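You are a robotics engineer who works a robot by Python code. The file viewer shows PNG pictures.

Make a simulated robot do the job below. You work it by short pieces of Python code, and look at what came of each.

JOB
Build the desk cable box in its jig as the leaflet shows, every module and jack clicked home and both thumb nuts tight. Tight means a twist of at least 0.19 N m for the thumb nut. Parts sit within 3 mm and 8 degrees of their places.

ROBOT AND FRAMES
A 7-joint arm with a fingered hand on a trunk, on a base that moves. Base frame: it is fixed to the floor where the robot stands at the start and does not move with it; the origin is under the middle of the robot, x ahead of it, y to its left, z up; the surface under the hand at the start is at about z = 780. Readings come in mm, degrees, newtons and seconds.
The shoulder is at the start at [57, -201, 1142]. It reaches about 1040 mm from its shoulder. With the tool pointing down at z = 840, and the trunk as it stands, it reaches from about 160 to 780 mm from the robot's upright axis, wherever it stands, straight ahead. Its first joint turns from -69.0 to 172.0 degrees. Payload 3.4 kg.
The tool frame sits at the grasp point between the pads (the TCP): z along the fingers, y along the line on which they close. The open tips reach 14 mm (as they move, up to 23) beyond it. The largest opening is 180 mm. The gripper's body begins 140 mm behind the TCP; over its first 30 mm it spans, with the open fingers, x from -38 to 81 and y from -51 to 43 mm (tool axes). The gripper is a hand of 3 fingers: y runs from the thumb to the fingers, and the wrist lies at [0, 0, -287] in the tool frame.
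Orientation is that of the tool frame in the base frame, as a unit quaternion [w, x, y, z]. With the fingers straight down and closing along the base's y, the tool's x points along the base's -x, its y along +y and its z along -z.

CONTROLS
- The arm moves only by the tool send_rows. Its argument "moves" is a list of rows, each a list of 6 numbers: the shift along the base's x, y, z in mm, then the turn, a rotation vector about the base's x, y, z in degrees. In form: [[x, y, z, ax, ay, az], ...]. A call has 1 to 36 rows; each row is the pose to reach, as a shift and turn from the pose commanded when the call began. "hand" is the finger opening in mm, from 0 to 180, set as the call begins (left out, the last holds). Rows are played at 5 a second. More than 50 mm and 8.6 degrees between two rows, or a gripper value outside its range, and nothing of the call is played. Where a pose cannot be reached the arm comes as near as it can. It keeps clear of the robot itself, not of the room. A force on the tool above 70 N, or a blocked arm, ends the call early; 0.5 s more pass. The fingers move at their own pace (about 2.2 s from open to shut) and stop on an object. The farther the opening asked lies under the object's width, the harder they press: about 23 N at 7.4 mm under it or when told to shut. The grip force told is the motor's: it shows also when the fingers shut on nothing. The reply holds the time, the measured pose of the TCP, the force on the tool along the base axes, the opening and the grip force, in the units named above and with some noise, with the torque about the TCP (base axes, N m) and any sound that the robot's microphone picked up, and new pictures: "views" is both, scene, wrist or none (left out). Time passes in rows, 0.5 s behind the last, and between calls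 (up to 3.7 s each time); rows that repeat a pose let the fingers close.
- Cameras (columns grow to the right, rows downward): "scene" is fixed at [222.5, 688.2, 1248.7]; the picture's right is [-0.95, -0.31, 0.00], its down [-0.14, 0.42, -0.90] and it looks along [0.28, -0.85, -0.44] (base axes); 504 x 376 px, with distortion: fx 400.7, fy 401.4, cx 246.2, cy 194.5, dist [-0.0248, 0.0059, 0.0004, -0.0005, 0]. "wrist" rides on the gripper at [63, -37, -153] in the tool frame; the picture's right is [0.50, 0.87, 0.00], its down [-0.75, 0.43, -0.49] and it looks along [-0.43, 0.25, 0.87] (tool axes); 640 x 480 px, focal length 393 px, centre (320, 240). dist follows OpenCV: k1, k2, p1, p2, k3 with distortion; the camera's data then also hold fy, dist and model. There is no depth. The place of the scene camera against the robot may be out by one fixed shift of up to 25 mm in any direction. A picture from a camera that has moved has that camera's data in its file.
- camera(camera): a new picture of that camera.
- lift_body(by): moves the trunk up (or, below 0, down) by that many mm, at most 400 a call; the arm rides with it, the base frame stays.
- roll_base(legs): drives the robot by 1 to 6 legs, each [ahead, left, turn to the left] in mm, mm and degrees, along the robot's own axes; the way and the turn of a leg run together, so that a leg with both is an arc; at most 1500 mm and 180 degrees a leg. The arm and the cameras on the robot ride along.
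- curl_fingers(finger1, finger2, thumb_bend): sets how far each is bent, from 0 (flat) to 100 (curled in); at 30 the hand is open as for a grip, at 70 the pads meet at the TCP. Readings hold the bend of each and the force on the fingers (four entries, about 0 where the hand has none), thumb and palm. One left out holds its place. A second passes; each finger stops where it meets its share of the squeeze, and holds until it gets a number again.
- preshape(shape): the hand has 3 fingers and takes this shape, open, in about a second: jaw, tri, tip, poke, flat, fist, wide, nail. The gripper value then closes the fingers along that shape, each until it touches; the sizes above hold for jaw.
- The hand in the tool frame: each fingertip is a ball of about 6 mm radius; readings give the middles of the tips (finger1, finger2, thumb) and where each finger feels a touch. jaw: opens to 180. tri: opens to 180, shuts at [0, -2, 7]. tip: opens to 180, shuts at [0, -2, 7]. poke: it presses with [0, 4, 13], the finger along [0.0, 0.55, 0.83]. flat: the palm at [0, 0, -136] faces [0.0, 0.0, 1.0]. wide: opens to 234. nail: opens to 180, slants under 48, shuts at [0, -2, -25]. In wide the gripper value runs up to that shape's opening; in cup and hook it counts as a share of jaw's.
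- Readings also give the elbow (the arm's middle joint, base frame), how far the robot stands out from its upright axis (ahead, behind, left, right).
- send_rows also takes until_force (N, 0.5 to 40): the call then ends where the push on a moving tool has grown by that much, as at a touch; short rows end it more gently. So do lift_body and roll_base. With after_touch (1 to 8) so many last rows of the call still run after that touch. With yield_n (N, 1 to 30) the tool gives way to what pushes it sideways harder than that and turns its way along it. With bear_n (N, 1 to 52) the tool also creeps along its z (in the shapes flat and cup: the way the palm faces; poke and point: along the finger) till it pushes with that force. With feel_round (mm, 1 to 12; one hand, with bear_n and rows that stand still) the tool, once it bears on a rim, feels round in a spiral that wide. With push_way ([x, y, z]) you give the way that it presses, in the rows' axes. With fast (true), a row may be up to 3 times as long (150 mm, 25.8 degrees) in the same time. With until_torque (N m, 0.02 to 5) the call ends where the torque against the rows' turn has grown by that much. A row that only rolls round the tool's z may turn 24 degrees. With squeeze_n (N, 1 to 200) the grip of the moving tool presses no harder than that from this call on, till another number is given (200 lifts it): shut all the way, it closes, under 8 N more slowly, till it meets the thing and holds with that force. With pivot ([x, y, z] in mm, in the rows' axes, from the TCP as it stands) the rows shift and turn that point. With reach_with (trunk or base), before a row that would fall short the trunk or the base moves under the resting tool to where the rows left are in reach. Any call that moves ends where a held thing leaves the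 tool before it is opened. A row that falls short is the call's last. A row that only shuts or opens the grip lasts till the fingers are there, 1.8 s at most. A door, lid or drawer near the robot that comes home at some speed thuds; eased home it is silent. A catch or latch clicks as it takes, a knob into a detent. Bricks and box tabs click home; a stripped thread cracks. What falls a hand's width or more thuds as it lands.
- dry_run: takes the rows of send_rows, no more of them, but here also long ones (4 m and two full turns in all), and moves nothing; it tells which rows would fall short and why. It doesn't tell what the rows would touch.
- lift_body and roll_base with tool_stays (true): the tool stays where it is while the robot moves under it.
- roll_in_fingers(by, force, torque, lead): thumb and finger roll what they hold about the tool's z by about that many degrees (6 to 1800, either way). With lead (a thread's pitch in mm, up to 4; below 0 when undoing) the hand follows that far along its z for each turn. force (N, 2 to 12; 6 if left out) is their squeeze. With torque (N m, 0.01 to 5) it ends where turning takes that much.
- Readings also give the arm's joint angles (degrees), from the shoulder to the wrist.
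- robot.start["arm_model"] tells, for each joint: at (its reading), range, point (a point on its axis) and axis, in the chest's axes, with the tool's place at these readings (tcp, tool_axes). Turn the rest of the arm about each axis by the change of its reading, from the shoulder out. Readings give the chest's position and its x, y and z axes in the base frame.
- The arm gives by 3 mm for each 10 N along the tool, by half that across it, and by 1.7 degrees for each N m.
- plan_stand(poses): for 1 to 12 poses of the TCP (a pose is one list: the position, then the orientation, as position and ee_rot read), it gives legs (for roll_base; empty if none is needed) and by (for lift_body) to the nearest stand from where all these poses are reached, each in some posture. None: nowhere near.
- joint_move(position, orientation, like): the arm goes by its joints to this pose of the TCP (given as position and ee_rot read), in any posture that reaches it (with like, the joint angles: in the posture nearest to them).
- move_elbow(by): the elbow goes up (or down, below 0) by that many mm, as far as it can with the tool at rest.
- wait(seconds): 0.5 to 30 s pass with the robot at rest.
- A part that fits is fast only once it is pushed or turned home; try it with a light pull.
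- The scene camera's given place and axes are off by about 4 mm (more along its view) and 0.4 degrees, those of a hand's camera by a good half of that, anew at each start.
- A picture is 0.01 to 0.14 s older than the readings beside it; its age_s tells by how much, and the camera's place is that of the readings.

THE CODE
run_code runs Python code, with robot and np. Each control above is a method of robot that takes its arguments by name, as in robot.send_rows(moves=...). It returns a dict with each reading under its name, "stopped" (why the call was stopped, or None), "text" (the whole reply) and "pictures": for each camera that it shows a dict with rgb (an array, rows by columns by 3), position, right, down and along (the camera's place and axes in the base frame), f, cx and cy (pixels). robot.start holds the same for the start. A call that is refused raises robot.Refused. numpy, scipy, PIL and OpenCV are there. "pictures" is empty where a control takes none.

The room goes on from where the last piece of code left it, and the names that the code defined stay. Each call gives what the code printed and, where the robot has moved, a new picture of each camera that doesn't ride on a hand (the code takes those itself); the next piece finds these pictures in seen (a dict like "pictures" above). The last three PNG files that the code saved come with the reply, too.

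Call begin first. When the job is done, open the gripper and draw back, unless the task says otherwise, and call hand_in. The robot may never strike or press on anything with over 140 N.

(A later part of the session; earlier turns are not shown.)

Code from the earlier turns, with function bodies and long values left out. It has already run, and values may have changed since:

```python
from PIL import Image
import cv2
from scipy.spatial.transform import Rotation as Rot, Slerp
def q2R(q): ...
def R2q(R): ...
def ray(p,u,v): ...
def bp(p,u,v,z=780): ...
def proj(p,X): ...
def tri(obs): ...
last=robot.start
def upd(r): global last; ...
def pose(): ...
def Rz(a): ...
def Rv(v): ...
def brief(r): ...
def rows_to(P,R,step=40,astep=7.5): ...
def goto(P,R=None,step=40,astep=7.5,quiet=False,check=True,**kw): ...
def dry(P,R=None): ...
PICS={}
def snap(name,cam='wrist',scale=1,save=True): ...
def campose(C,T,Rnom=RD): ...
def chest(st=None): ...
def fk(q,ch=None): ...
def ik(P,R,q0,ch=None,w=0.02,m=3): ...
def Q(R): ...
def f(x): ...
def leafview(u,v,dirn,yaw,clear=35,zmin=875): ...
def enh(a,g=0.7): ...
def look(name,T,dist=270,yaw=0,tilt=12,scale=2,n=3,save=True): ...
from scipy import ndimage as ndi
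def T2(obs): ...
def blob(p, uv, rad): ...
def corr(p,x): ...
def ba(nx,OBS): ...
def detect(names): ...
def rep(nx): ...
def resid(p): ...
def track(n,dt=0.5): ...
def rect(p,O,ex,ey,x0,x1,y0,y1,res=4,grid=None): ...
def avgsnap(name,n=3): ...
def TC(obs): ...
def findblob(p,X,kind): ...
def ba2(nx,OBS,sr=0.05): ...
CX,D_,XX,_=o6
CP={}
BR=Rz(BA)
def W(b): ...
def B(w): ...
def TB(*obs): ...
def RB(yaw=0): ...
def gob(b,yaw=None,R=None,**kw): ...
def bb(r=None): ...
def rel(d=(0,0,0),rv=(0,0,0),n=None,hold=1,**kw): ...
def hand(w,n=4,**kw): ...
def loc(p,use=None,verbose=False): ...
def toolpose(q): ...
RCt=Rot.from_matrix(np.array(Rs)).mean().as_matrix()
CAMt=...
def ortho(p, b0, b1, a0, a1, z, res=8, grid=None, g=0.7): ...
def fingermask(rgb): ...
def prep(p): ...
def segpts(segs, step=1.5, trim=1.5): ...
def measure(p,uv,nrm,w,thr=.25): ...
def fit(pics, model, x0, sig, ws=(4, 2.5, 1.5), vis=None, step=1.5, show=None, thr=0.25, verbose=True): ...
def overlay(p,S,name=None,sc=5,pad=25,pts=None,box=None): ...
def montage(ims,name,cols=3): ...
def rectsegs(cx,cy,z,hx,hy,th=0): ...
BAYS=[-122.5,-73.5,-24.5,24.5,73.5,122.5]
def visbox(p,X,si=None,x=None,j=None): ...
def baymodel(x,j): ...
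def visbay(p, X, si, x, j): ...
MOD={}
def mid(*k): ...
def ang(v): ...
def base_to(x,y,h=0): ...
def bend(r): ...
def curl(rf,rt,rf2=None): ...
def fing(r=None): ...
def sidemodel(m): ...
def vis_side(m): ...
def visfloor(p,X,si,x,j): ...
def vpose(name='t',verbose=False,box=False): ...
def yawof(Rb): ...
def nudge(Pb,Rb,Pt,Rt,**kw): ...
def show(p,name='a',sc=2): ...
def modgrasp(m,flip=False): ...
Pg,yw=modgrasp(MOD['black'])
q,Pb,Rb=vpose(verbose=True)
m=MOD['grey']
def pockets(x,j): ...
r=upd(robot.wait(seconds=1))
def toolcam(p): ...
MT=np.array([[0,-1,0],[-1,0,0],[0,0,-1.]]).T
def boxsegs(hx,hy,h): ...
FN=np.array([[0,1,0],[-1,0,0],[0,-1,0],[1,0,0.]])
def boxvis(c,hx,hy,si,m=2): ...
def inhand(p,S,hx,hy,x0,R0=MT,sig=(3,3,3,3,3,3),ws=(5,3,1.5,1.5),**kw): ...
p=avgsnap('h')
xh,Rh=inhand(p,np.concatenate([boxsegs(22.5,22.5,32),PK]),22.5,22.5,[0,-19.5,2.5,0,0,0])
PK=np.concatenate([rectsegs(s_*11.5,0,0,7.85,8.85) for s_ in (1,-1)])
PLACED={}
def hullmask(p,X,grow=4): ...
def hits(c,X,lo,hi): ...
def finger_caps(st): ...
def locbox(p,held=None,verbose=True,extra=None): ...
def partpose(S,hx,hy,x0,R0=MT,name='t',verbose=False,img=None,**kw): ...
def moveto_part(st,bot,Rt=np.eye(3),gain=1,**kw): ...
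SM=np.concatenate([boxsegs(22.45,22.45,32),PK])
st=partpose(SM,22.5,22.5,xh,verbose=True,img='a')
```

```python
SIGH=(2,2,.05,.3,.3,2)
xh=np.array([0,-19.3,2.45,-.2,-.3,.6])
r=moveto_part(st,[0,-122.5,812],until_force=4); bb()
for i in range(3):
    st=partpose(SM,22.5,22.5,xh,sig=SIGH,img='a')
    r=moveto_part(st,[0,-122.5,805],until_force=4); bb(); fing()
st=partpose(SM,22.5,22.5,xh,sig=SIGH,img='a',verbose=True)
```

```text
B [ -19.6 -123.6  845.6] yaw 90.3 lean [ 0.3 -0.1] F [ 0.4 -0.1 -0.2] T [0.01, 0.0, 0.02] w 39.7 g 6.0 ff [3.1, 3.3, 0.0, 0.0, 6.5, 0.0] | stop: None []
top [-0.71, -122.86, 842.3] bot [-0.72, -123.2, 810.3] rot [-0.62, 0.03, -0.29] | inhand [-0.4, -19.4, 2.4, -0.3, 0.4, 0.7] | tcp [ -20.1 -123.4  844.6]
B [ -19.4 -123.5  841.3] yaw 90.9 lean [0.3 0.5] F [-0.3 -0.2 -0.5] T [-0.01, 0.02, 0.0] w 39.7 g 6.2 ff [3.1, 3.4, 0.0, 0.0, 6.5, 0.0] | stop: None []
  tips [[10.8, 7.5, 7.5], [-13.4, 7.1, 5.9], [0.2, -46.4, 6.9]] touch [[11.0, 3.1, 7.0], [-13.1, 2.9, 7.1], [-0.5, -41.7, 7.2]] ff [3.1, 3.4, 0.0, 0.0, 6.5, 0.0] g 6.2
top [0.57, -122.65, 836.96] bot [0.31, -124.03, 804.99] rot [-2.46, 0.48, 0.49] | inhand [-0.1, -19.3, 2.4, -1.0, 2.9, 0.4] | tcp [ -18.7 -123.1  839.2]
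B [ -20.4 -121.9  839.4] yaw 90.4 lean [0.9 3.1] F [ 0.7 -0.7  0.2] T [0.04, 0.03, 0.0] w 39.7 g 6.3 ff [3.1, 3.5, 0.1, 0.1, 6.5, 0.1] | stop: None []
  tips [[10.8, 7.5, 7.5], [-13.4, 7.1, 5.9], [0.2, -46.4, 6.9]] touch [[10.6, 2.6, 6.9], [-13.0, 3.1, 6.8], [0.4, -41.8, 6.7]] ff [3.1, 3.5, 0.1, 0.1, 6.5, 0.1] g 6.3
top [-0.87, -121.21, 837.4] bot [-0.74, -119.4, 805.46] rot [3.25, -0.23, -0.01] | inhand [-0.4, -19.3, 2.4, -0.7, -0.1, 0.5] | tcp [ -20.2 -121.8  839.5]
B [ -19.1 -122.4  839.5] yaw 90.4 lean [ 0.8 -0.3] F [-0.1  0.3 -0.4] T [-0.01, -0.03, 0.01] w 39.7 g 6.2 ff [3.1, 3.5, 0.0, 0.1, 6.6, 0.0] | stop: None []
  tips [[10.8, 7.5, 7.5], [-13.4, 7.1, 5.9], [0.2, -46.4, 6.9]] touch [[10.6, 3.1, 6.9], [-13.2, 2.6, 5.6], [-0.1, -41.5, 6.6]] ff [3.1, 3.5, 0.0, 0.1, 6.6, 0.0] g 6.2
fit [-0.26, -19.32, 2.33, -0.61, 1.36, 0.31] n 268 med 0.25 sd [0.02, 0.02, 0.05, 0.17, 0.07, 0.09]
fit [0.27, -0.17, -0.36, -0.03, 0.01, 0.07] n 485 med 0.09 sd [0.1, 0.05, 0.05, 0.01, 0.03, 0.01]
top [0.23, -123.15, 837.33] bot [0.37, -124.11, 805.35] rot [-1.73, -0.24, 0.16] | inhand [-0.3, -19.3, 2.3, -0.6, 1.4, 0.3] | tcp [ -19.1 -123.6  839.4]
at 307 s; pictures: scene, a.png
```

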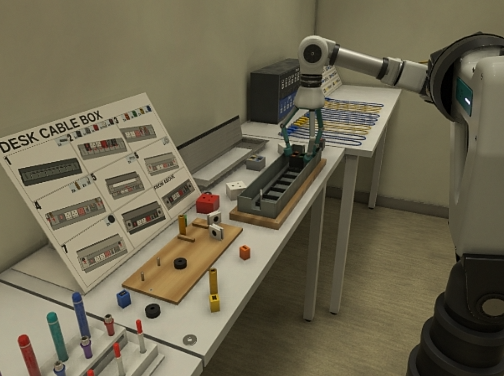

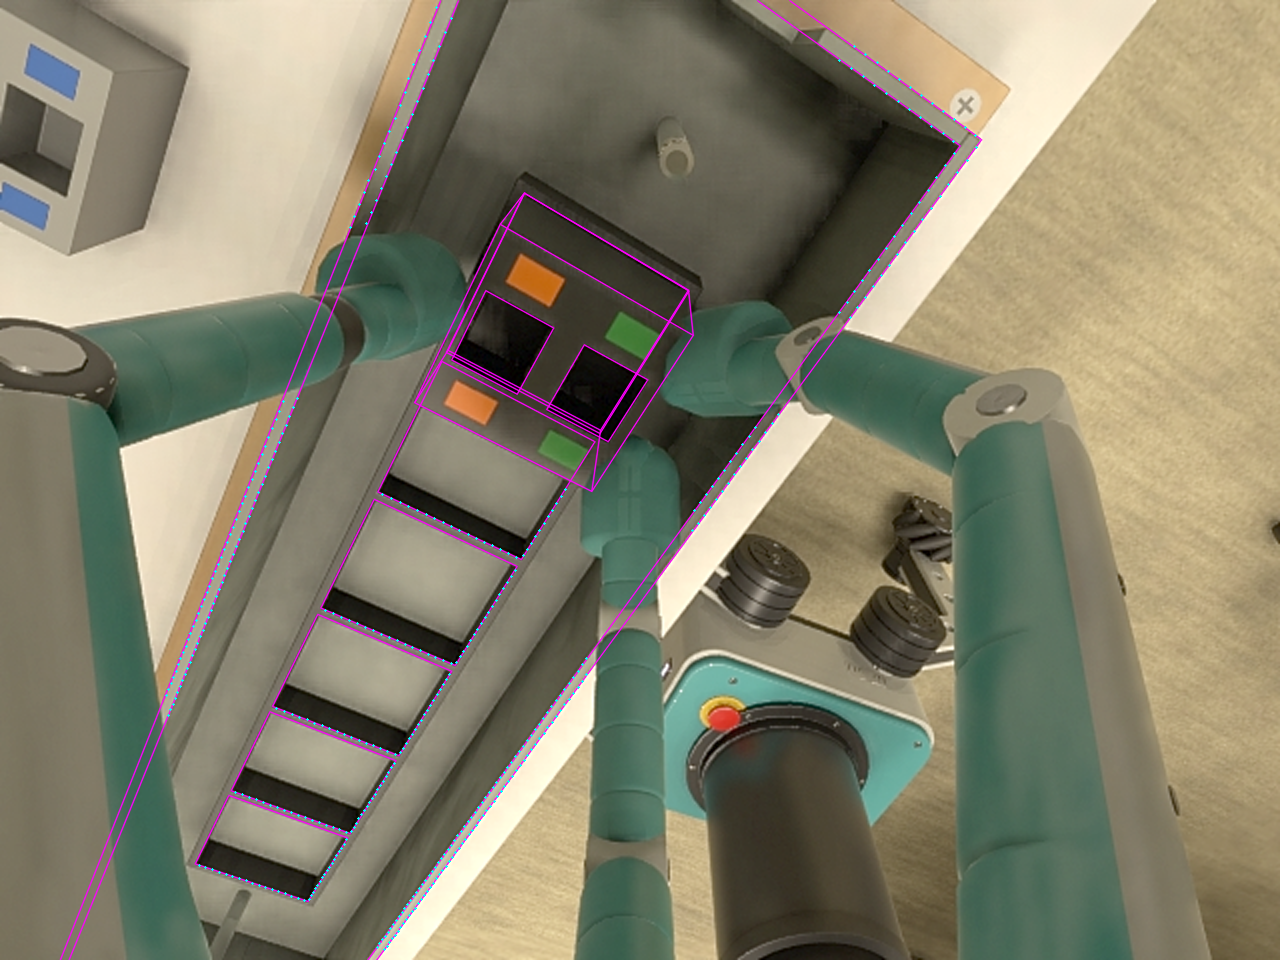

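```python
xh,Rh=inhand(PICS['h'],SM,22.5,22.5,[0,-19.3,2.45,-.2,-.3,.6],sig=(2,2,.02,.1,.1,2),ws=(3,1.5,1.5))
def partfix(S,x,R0=MT,name='t',verbose=False,img=None,h=None,extra=None):
    p=avgsnap(name); Rp=Rv(x[3:6])@R0
    q=locbox(p,S@Rp.T+x[:3],verbose,extra); q['state']=p['state']; CP[name]=q
    P,R=toolpose(q); Pb=B(P);Rb=BR.T@R
    top=Pb+Rb@x[:3]; Rm=Rb@Rp
    h=h or -S[:,:,2].min(); bot=top-Rm[:,2]*h
    print('top',np.round(top,2).tolist(),'bot',np.round(bot,2).tolist(),'rot',np.round(Rot.from_matrix(Rm).as_rotvec(degrees=True),2).tolist(),'| tcp',Pb,'read',B(last['position']))
    if img:
        im=overlay(q,np.concatenate([locbox.S,W(S@Rm.T+top)]),sc=2,box=(0,0,640,480),pts=locbox.pts); Image.fromarray(im).save(img+'.png')
    return dict(x=x,top=top,bot=bot,Rm=Rm,Pb=Pb,Rb=Rb,q=q)
def align(S,x,bot,tol=.2,n=5,Rt=np.eye(3),rtol=.5,ztol=1.,**kw):
    for i in range(n+1):
        st=partfix(S,x,**kw); e=np.array(bot)-st['bot']; er=Rot.from_matrix(Rt@st['Rm'].T).as_rotvec(degrees=True)
        if (abs(e[:2]).max()<tol and abs(e[2])<ztol and abs(er).max()<rtol) or i==n: return st
        r=moveto_part(st,bot,Rt if abs(er).max()>rtol*.7 else st['Rm'],until_force=4)
        if r['stopped']: bb(); fing(); return st
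st=align(SM,xh,[0,-122.5,804],img='a')
```

```text
fit [-0.21, -19.21, 2.45, -0.43, -0.26, 0.71] n 300 med 0.14 sd [0.02, 0.02, 0.02, 0.07, 0.05, 0.05]
top [0.15, -123.21, 837.2] bot [0.39, -123.26, 805.21] rot [-0.1, -0.42, -0.23] | tcp [ -19.1 -123.6  839.4] read [ -19.  -122.4  839.4]
top [0.06, -122.32, 836.1] bot [-0.04, -122.46, 804.1] rot [-0.24, 0.18, -0.24] | tcp [ -19.2 -122.7  838.5] read [ -20.  -122.5  838.4]
at 309 s; pictures: scene, a.png
```

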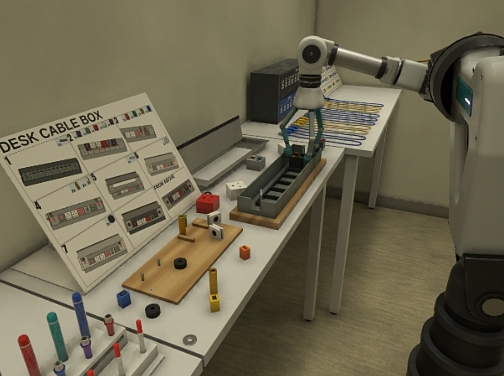

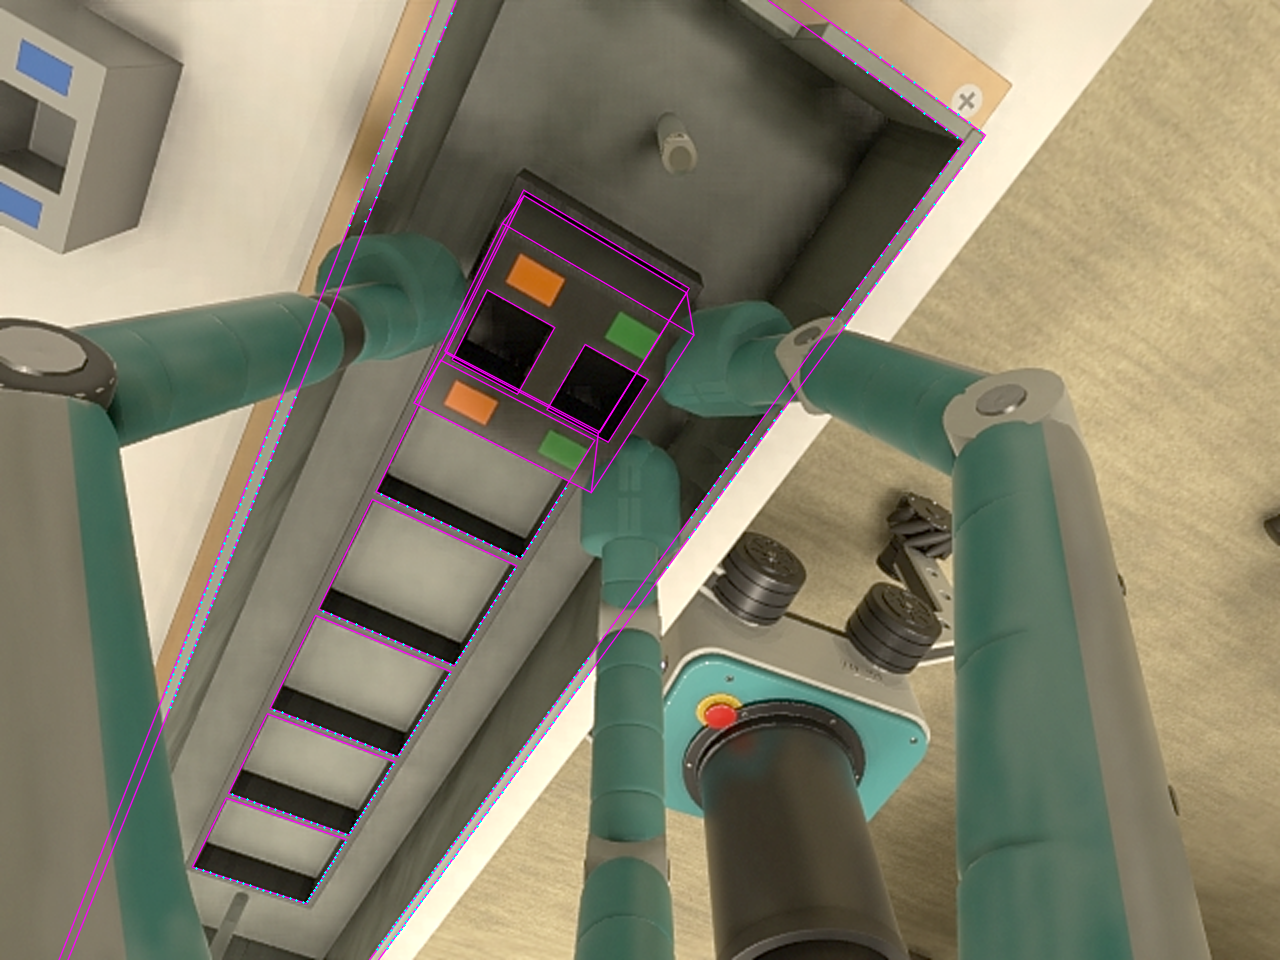

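```python
r=rel([0,0,-7.5],n=8,until_force=3); bb(); fing()
st=partfix(SM,xh,img='a'); fing()
```

```text
B [ -19.2 -122.8  832.4] yaw 90.4 lean [ 0.4 -0.5] F [ 0.2 -0.3  2.2] T [-0.03, -0.01, 0.02] w 39.7 g 6.3 ff [3.1, 3.4, 0.0, 0.0, 6.8, 0.0] | stop: None []
  tips [[10.4, 7.8, 6.5], [-12.1, 6.8, 6.0], [0.2, -46.4, 6.9]] touch [[11.1, 3.4, 5.7], [-11.8, 2.4, 5.3], [-0.3, -43.0, 6.9]] ff [3.1, 3.4, 0.0, 0.0, 6.8, 0.0] g 6.3
top [-0.25, -121.62, 829.45] bot [-0.27, -121.77, 797.45] rot [-0.27, 0.04, -0.25] | tcp [ -19.5 -122.   831.8] read [ -19.4 -122.8  832.2]
  tips [[10.4, 7.8, 6.5], [-12.1, 6.8, 6.0], [0.2, -46.4, 6.9]] touch [[11.5, 3.2, 5.7], [-11.1, 3.4, 6.0], [0.5, -41.2, 6.6]] ff [3.0, 3.1, 0.0, 0.0, 6.9, 0.0] g 6.3
at 312 s; pictures: scene, a.png
```

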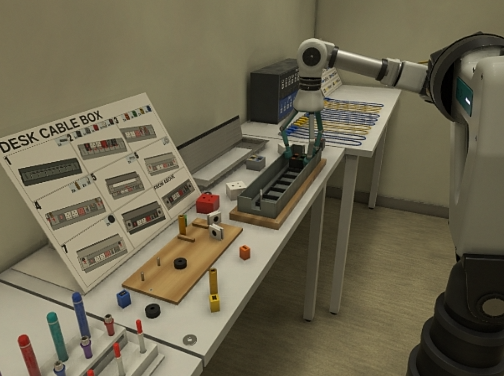

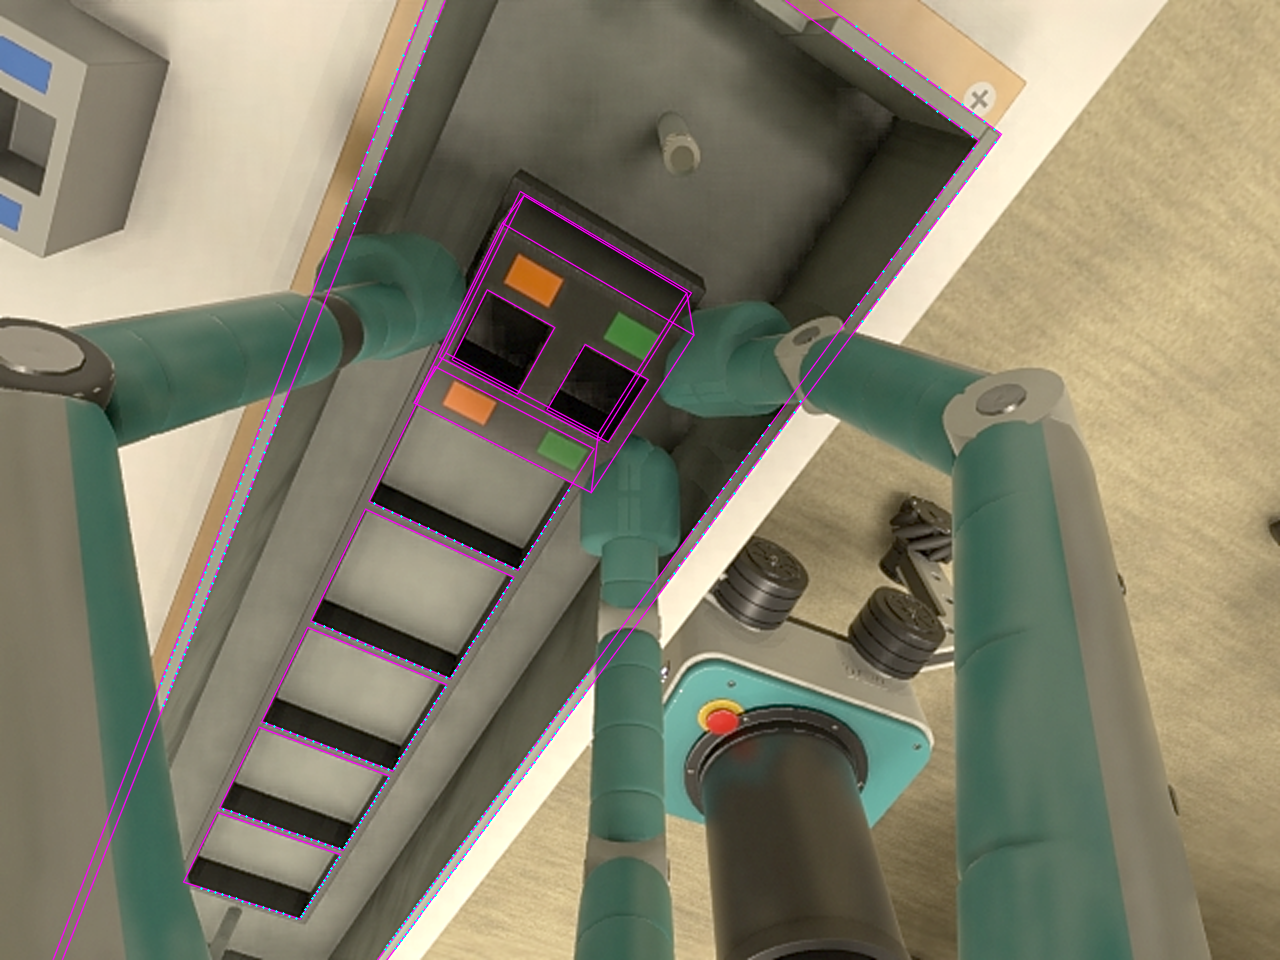

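```python
def topmodel(kind):
    S=[rectsegs(0,0,0,22.45,22.45)]
    if kind in('black','grey'):
        S+=[PK]+[rectsegs(sb*11.5,sa*15.75,0.25,5.0,3.25) for sb in(1,-1) for sa in(1,-1)]
    return np.concatenate(S)
def worldfit(q,S,x0,sig=(1.5,1.5,3,1,1,2),ws=(4,2.5,1.5),img=None,verbose=True,vis=None):
    pics=q if isinstance(q,list) else [q]
    md=lambda x,j:W(S@Rv(x[3:6]).T+x[:3])
    x=fit(pics,md,x0,sig,ws=ws,step=1,verbose=verbose,vis=vis)
    worldfit.im=overlay(pics[0],md(x,0),img,pts=fit.data[0][2])
    return x
x=worldfit(st['q'],topmodel('black'),[0,-122.5,829.5,0,0,0],img='a')
r=curl(17.5,49); bb(); fing()
r=upd(robot.wait(seconds=.6)); fing()
p=avgsnap('t'); q=locbox(p,SM@Rh.T+xh[:3]); x=worldfit(q,topmodel('black'),[0,-122.5,826,0,0,0],ws=(7,4,2.5,1.5),img='b')
```

```text
numpy/_core/fromnumeric.py:3860: RuntimeWarning: Mean of empty slice.
  return _methods._mean(a, axis=axis, dtype=dtype,
numpy/_core/_methods.py:144: RuntimeWarning: invalid value encountered in scalar divide
  ret = ret.dtype.type(ret / rcount)
fit [0.0, -122.5, 829.5, 0.0, 0.0, 0.0] n 0 med nan sd [1.5, 1.5, 3.0, 1.0, 1.0, 2.0]
B [ -19.7 -122.5  829.4] yaw 90.5 lean [ 0.4 -0.5] F [-0.1  0.5  0.5] T [-0.02, -0.01, 0.02] w 47.5 g 0.0 ff [0.0, 0.0, 0.1, 0.0, 0.0, 0.0] | stop: None []
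  tips [[16.5, 11.8, 6.6], [-17.4, 9.8, 7.0], [0.5, -49.8, 7.7]] touch None ff [0.0, 0.0, 0.1, 0.0, 0.0, 0.0] g 0.0
  tips [[17.1, 9.6, 6.9], [-17.4, 9.8, 7.0], [0.3, -50.8, 7.1]] touch None ff [0.1, 0.0, 0.0, 0.0, 0.0, 0.1] g 0.1
fit [-0.23, -0.22, 0.27, 0.01, -0.0, -0.05] n 472 med 0.09 sd [0.09, 0.05, 0.05, 0.01, 0.03, 0.01]
fit [0.0, -122.5, 826.0, 0.0, 0.0, 0.0] n 0 med nan sd [1.5, 1.5, 3.0, 1.0, 1.0, 2.0]
at 314 s; pictures: scene, a.png, b.png
```

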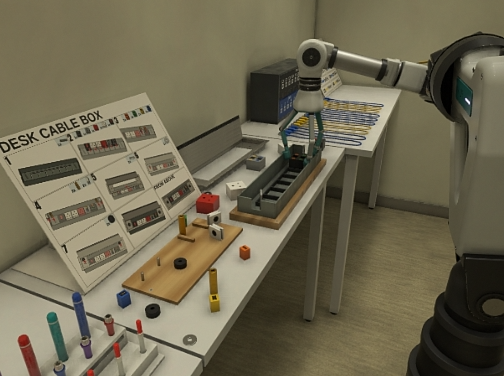

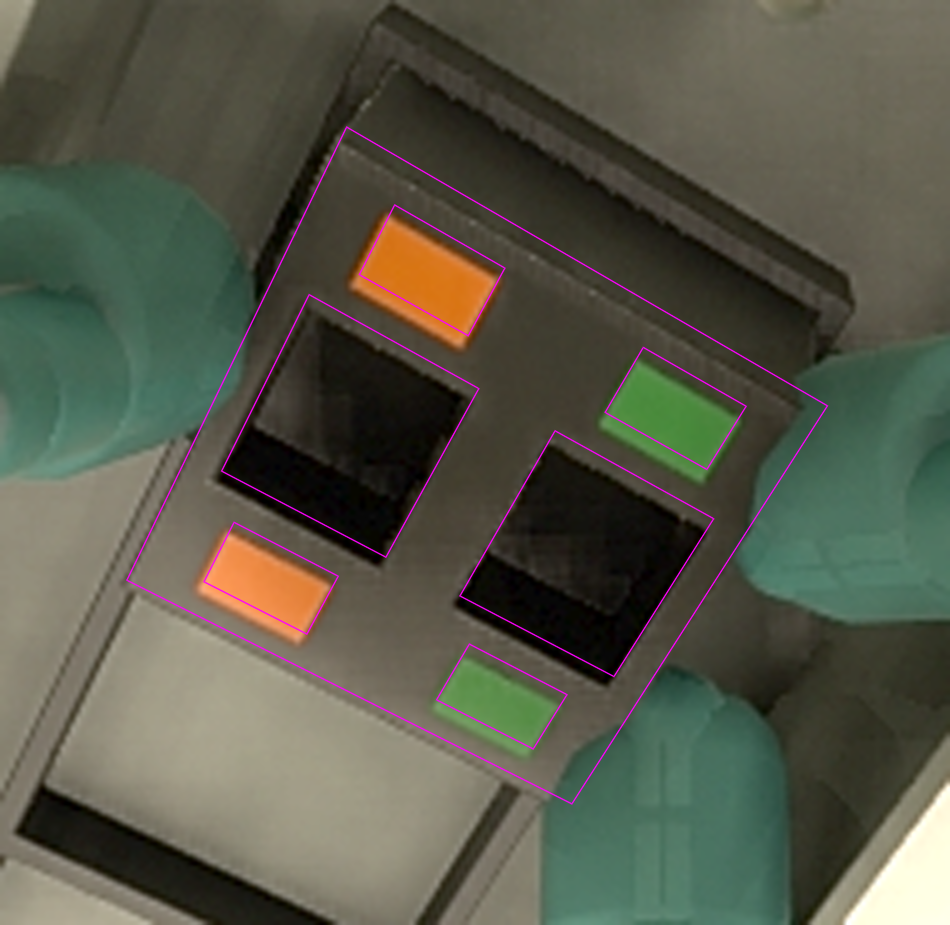

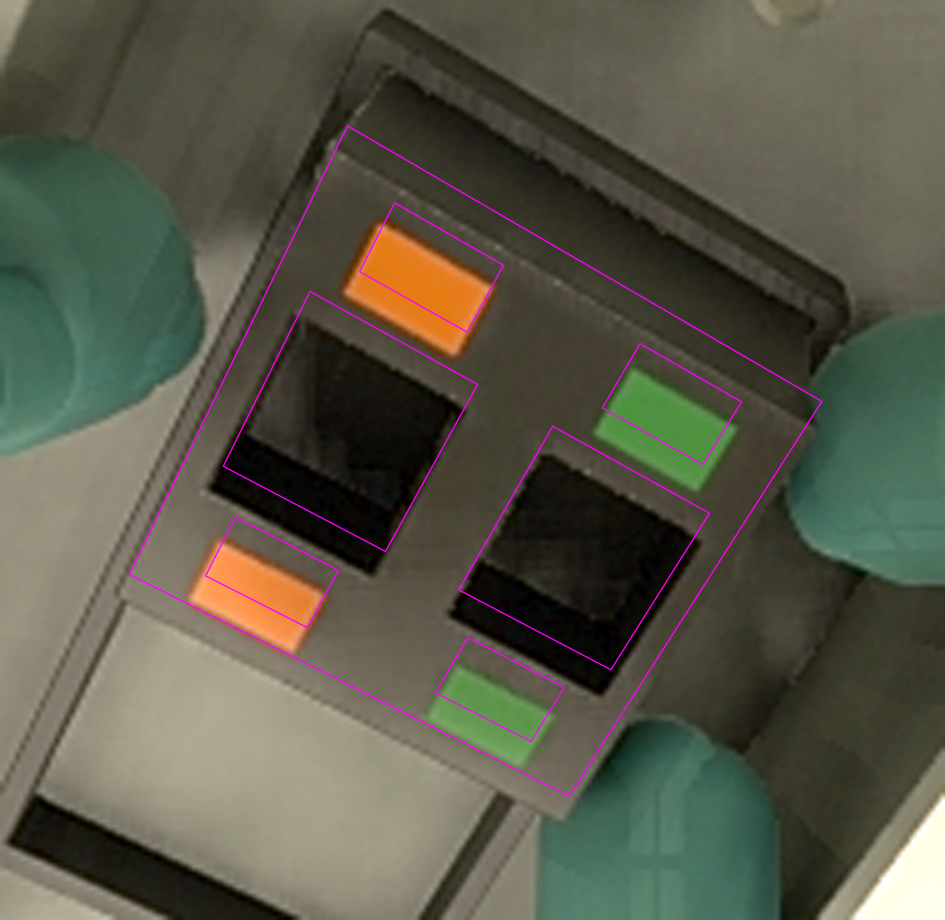

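```python
_locbox=locbox
def locbox(p,held=None,verbose=True,extra=None):
    o=_locbox(p,held,verbose,extra); o['mask']=fingermask(o['rgb']); return o
q['mask']=fingermask(q['rgb'])
x=worldfit(q,topmodel('black'),[0,-122.5,829,0,0,0],ws=(5,3,2.5,1.5),img='b')
r=rel([0,0,30],n=4); bb()
p=avgsnap('t'); q2=locbox(p); x=worldfit([q2,q],topmodel('black'),x,ws=(3,2.5,1.5),img='a')
```

```text
fit [0.26, -121.82, 830.96, -1.68, 0.06, -0.2] n 300 med 0.11 sd [0.02, 0.05, 0.13, 0.15, 0.22, 0.08]
B [ -18.6 -124.8  860.6] yaw 90.5 lean [ 0.4 -0.5] F [ 0.4  0.3 -0.6] T [0.01, 0.01, 0.01] w 49.1 g 0.1 ff [0.0, 0.0, 0.0, 0.0, 0.0, 0.0] | stop: None []
fit [0.29, -0.2, 0.94, 0.03, 0.02, -0.02] n 562 med 0.10 sd [0.11, 0.06, 0.06, 0.02, 0.03, 0.01]
fit [0.25, -121.8, 830.9, -1.66, 0.02, -0.21] n 631 med 0.12 sd [0.01, 0.04, 0.1, 0.12, 0.16, 0.05]
at 316 s; pictures: scene, b.png, a.png
```

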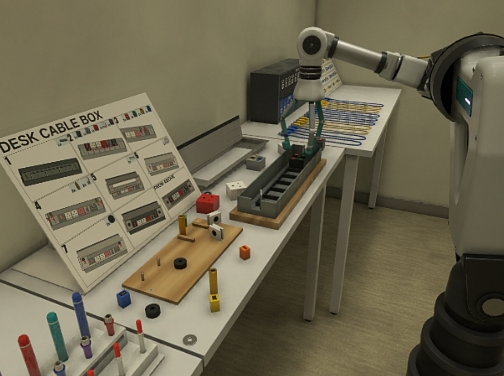

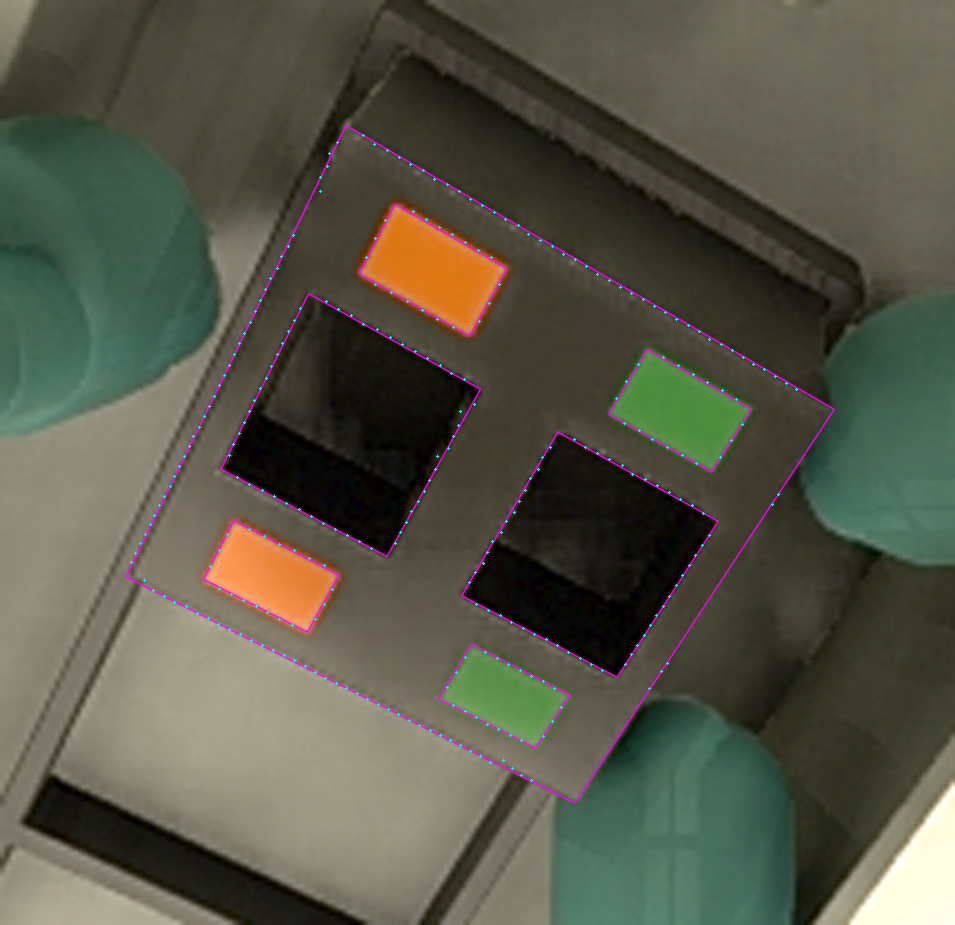

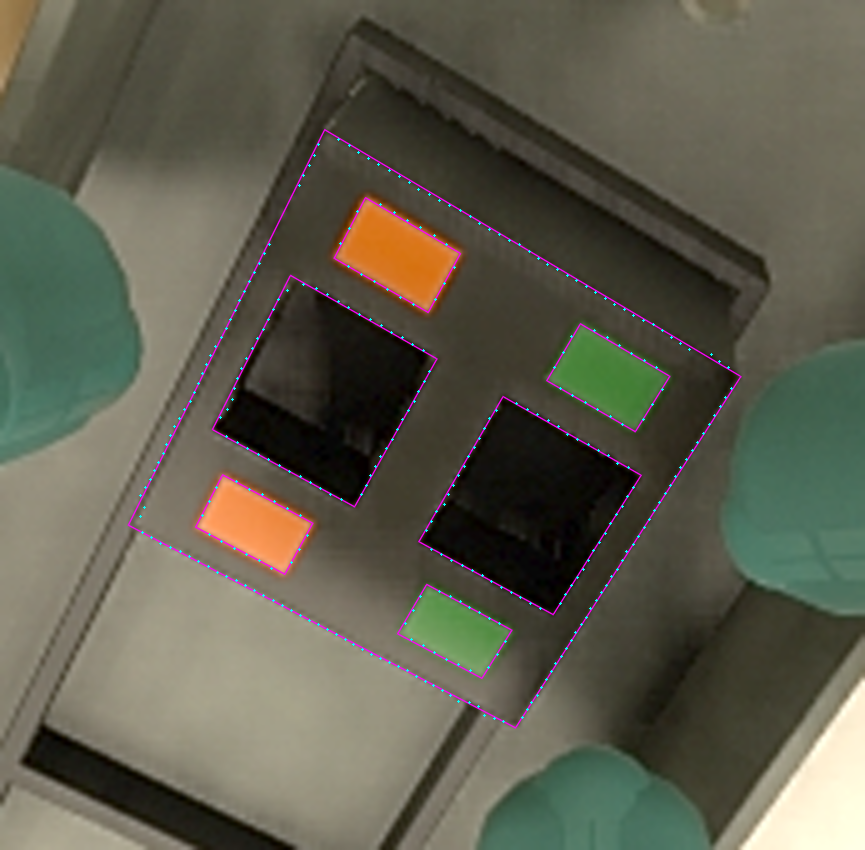

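```python
def servo(Pt,yaw,n=2,tol=.5,f=None):
    for i in range(n+1):
        p=avgsnap('t'); q=locbox(p,verbose=False); P,R=toolpose(q); Pb=B(P);Rb=BR.T@R
        if abs(Pb-Pt).max()<tol or i==n: break
        r=nudge(Pb,Rb,Pt,BR.T@RB(yaw),until_force=4)
        if r['stopped']: bb(); break
    print('servo',Pb); return q,Pb,Rb
gob([0,-119,885],45); hand(28,6); gob([0,-119,885],0); gob([0,-119,852],0)
q,Pb,Rb=servo([0,-119,849],0); fing()
r=rel([0,0,-6],n=6,until_force=3); bb(); fing()
for i in range(4):
    r=rel([0,0,-2],n=2,hold=2); bb()
    if r['force'][2]>25: break
fing(); print(r['text'])
```

```text
servo [   0.2 -119.1  849.1]
  tips [[17.1, 9.6, 6.9], [-17.4, 9.8, 7.0], [0.0, -21.7, 7.4]] touch None ff [0.0, 0.0, 0.1, 0.0, 0.0, 0.0] g 0.1
B [  -1.  -119.3  844.6] yaw -0.0 lean [ 0.1 -0.1] F [0.3 0.1 2. ] T [-0.03, -0.0, 0.03] w 28.6 g 0.1 ff [0.6, 0.0, 0.1, 0.0, 1.0, 0.0] | stop: None []
  tips [[17.1, 9.6, 6.9], [-17.4, 9.8, 7.0], [-0.4, -20.0, 7.9]] touch [[19.1, 6.8, 14.9], None, [1.0, -22.0, 14.0]] ff [0.6, 0.0, 0.1, 0.0, 1.0, 0.0] g 0.1
B [  -0.1 -120.1  843.8] yaw -0.0 lean [ 0.1 -0.2] F [-0.5 -0.3  5.3] T [-0.04, 0.01, 0.03] w 28.5 g 0.0 ff [1.5, 1.5, 0.1, 0.1, 2.0, 0.0] | stop: None []
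B [   0.5 -119.6  839.8] yaw -0.0 lean [ 0.  -0.2] F [-1.3 -1.3  6. ] T [-0.08, 0.05, 0.02] w 28.4 g 0.0 ff [2.7, 0.3, 0.0, 0.0, 2.9, 0.0] | stop: None []
B [   0.5 -120.7  841.4] yaw -0.0 lean [ 0.1 -0.3] F [-0.8 -2.4  9.9] T [-0.16, 0.05, -0.07] w 26.5 g 0.1 ff [2.8, 0.8, 0.0, 0.0, 5.9, 0.0] | stop: None []
B [  -0.9 -120.9  838.8] yaw -0.0 lean [ 0.1 -0.1] F [-0.9 -1.1  9.7] T [0.03, 0.04, -0.02] w 29.7 g 0.1 ff [5.0, 3.4, 0.0, 0.0, 1.6, 0.0] | stop: None []
  tips [[18.0, 10.0, 7.3], [-17.1, 9.8, 6.9], [0.0, -19.4, 6.2]] touch [[17.4, 9.7, 14.6], [-19.3, 7.9, 14.4], [-2.9, -22.0, 13.8]] ff [5.0, 3.4, 0.0, 0.0, 1.6, 0.0] g 0.1
time_s: 331.1
position: [409.2, -409.8, 838.8]
ee_rot: [0.001, 0.06, 0.998, -0.001]
force: [-1.0, -1.0, 9.7]
mean force: [-0.67, -0.43, 10.47]
torque: [0.03, 0.04, -0.02]
gripper_width: 29.7
grasp_force: 0.1
shape: jaw
bend: [64.0, 64.0, 63.0]
finger forces: [5.0, 3.4, 0.0, 0.0, 1.6, 0.0]
fingertips: [[18.0, 10.0, 7.3], [-17.1, 9.8, 6.9], [0.0, -19.4, 6.2]]
touch: [[17.4, 9.7, 14.6], [-19.3, 7.9, 14.4], [-2.9, -22.0, 13.8]]
joint angles: [-21.3, 79.1, 36.7, 104.4, -98.0, 99.4, 104.6]
elbow: [67.5, -484.9, 1075.7]
joints allow a turn about the tool's z of: [70.0, -270.0]
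trunk travel left (down, up): [-243.0, 300.0]
robot x, y, heading: [7.0, 98.4, -0.1]
stands out: [469.0, 279.0, 265.0, 659.0]
chest position: [49.1, 91.9, 1136.9]
chest axes: [[0.9913, 0.0011, -0.1316], [-0.0004, 1.0, 0.0053], [0.1316, -0.0052, 0.9913]]
at 331 s; pictures: scene
```

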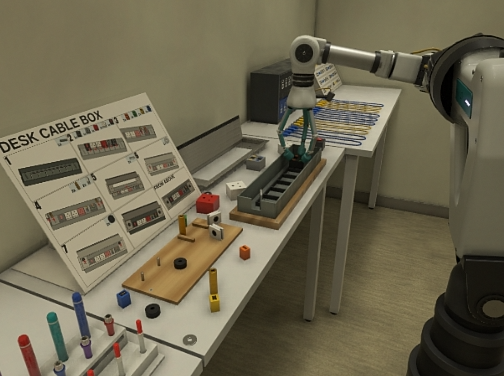

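```python
def snd(r): return [l for l in r['text'].split('\n') if l.split(':')[0] not in KEYS0 and l.strip()]
KEYS0=set(l.split(':')[0] for l in r['text'].split('\n'))
for i in range(5):
    r=rel([0,0,-1.5],n=2,hold=2); bb(); print(snd(r),r.get('mean force'))
    if r['force'][2]>24: break
fing()
p=avgsnap('t'); q=locbox(p); print(B(toolpose(q)[0])); x=worldfit(q,topmodel('black'),[0,-122.5,823,0,0,0],img='a')
```

```text
B [  -0.5 -120.8  838.5] yaw -0.0 lean [ 0.2 -0.2] F [-0.4 -2.2 11.5] T [-0.11, -0.04, 0.0] w 29.1 g 0.0 ff [2.6, 4.2, 0.1, 0.1, 5.6, 0.0] | stop: None []
[] [-0.46, -2.06, 12.33]
B [   0.4 -120.4  836.6] yaw -0.0 lean [0.2 0. ] F [-1.  -1.1 12.2] T [-0.06, 0.0, -0.02] w 28.1 g 0.0 ff [3.6, 2.8, 0.0, 0.0, 5.3, 0.0] | stop: None []
[] [-0.88, -1.33, 14.57]
B [  -0.  -120.7  835.2] yaw -0.0 lean [0.1 0.1] F [-0.6 -2.4 11. ] T [-0.03, 0.05, 0.01] w 28.8 g 0.0 ff [6.1, 0.9, 0.1, 0.0, 4.0, 0.0] | stop: None ['heard: snap']
['heard: snap'] [-1.11, -1.95, 11.95]
B [   0.1 -120.4  835.3] yaw -0.0 lean [0.3 0. ] F [-0.8 -2.1 14.8] T [-0.03, -0.0, 0.04] w 27.9 g 0.0 ff [5.3, 4.7, 0.0, 0.0, 4.2, 0.0] | stop: None []
[] [-1.72, -2.1, 14.39]
B [   0.1 -120.2  835.1] yaw -0.0 lean [0.2 0. ] F [-1.4 -1.  15.9] T [-0.06, 0.05, 0.01] w 29.0 g 0.0 ff [4.9, 4.8, 0.0, 0.0, 6.4, 0.1] | stop: None []
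[] [-1.45, -1.14, 15.98]
  tips [[17.2, 10.5, 6.8], [-18.0, 11.3, 7.5], [-0.2, -21.7, 6.6]] touch [[17.2, 10.4, 14.7], [-18.5, 11.9, 14.0], [0.9, -22.4, 13.3]] ff [4.9, 4.8, 0.0, 0.0, 6.4, 0.1] g 0.0
fit [-0.66, -0.17, 0.2, -0.06, -0.0, -0.08] n 428 med 0.13 sd [0.07, 0.07, 0.07, 0.01, 0.03, 0.01]
[   1.1 -118.8  835.5]
fit [0.06, -122.5, 821.92, -0.92, 0.1, 0.03] n 159 med 0.13 sd [0.13, 0.06, 0.37, 0.41, 0.34, 0.1]
at 338 s; pictures: scene, a.png
```

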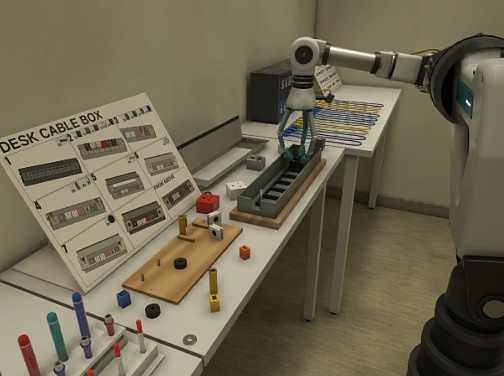

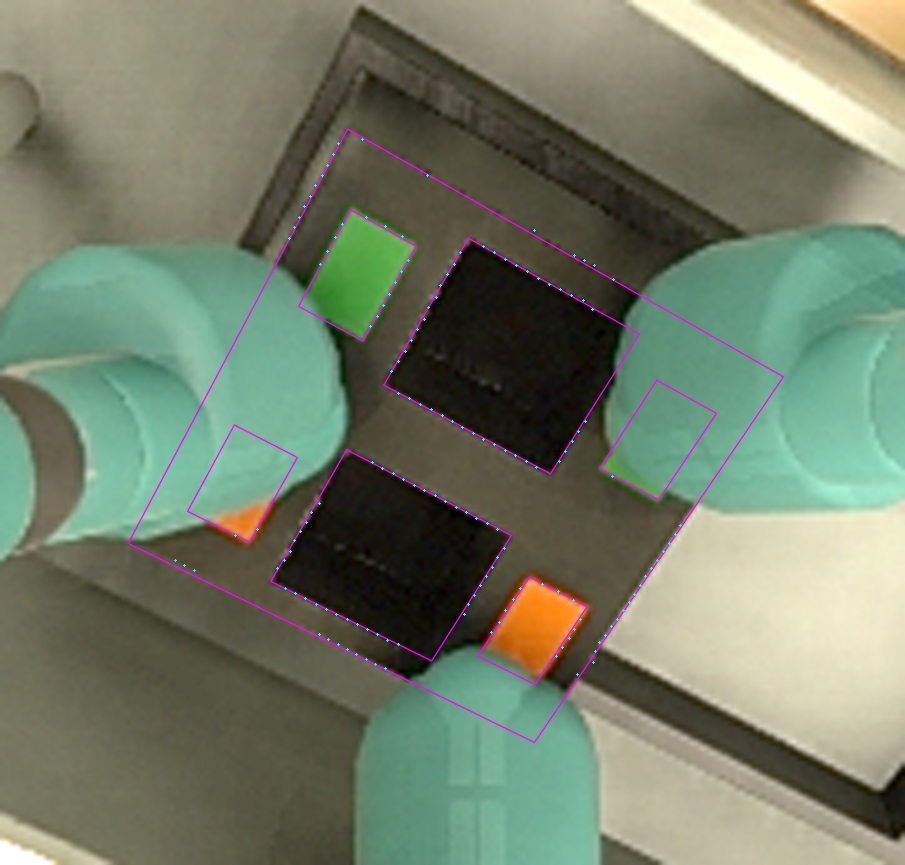

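```python
rel([0,0,12],n=2); rel([0,0,50],n=3)
p=avgsnap('t'); q=locbox(p); x=worldfit(q,topmodel('black'),[0,-122.5,823,0,0,0])
PLACED[-122.5]=(822.9,'black')
LM={'grey':['y1','y2','b1','b2'],'red':['re','ra','rb'],'w1':['w1e','w1a','w1b'],'w2':['w2e','w2a','w2b'],'sw':[]}
def modmodel(n): return SM if n in('grey','black') else boxsegs(22.5,22.5,32)
def pick_module(n,flip=False,yawadd=0,rt=53):
    global xh,Rh,R0h
    m=MOD[n]; Pg,yw=modgrasp(m,flip); yw+=yawadd
    gob([Pg[0],Pg[1],900],yw); curl(24,rt); gob([Pg[0],Pg[1],835],yw)
    q,Pb,Rb=vpose(verbose=True)
    x=worldfit(q,topmodel(n),[m[0],m[1],813,0,0,m[2]],sig=(2,2,.05,.02,.02,2),img='c')
    Pg,_=modgrasp(np.r_[x[:2],m[2]],flip)
    r=nudge(Pb,Rb,Pg,BR.T@RB(yw),until_force=3,squeeze_n=14); bb()
    if r['stopped']: fing(); return False
    q,Pb,Rb=vpose(verbose=True); print(Pb-Pg)
    if abs(Pb-Pg).max()>1: nudge(Pb,Rb,Pg,BR.T@RB(yw),until_force=3); q,Pb,Rb=vpose(); print(Pb-Pg)
    for k in LM[n]: XX.pop(k,None)
    r=curl(14,43); fing()
    q,Pb,Rb=vpose(verbose=True)
    R0h=MT@Rz(180) if flip else MT
    Rm=Rb.T@Rz(m[2]); x0=np.r_[Rb.T@(np.r_[x[:2],813]-Pb),Rot.from_matrix(Rm@R0h.T).as_rotvec(degrees=True)]; print('expected',np.round(x0,2).tolist())
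    r=rel([0,0,15],n=3); r=rel([0,0,75],n=4); bb(); fing()
    p=avgsnap('h')
    xh,Rh=inhand(p,modmodel(n),22.5,22.5,x0,R0h,sig=(2,2,.03,.1,.1,2))
    Image.fromarray(inhand.im).save('a.png'); return True
pick_module('grey')
```

```text
fit [-0.47, 0.55, -0.41, -0.06, 0.04, 0.01] n 501 med 0.13 sd [0.11, 0.09, 0.09, 0.02, 0.03, 0.01]
fit [0.08, -122.53, 821.8, -0.25, 0.24, -0.04] n 195 med 0.09 sd [0.12, 0.06, 0.42, 0.45, 0.37, 0.09]
loc ['w2e', 'w2a', 'w2b', 'y1', 'y2', 'b1', 'b2', 's2'] [ 1.   0.2 -0.3] res 0.21
fit [130.35, -103.61, 812.94, -0.01, -0.0, -0.52] n 321 med 0.12 sd [0.01, 0.02, 0.05, 0.02, 0.02, 0.05]
B [ 110.6 -104.3  816.8] yaw 89.3 lean [0.1 0.1] F [-0.2  0.5 -0.4] T [0.04, -0.05, -0.02] w 53.9 g 0.1 ff [0.1, 0.0, 0.0, 0.0, 0.0, 0.0] | stop: None []
loc ['w2e', 'w2a', 'w2b', 'y1', 'y2', 'b1', 'b2', 's2'] [ 0.5 -1.3 -0. ] res 0.20
[-0.2 -0.3  1.9]
[ 0.6  0.6 -0.7]
  tips [[13.1, 9.1, 5.6], [-12.9, 8.8, 6.7], [-0.4, -45.5, 7.0]] touch [[13.8, 3.5, 7.0], [-12.1, 5.1, 7.3], [0.3, -41.0, 7.2]] ff [2.9, 3.9, 0.0, 0.0, 6.9, 0.0] g 6.7
loc ['w2e', 'w2a', 'w2b', 's2'] [-0.1  0.3 -0.1] res 0.02
expected [0.6, -18.9, 1.11, 0.01, 0.14, 0.39]
B [ 112.1 -103.9  904.8] yaw 89.8 lean [-0.1  0.1] F [-0.8 -0.2  0.2] T [-0.01, 0.01, -0.03] w 39.9 g 6.9 ff [2.9, 3.8, 0.1, 0.0, 6.7, 0.0] | stop: None []
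  tips [[13.9, 9.4, 5.7], [-11.6, 9.7, 6.2], [-0.4, -45.5, 7.0]] touch [[13.3, 4.0, 6.2], [-11.4, 4.6, 7.5], [0.0, -40.9, 6.8]] ff [2.9, 3.8, 0.1, 0.0, 6.7, 0.0] g 6.9
fit [1.46, -18.02, 1.07, -0.3, 0.47, -1.01] n 293 med 0.18 sd [0.02, 0.02, 0.03, 0.08, 0.06, 0.06]
at 355 s; pictures: scene, c.png, a.png
```

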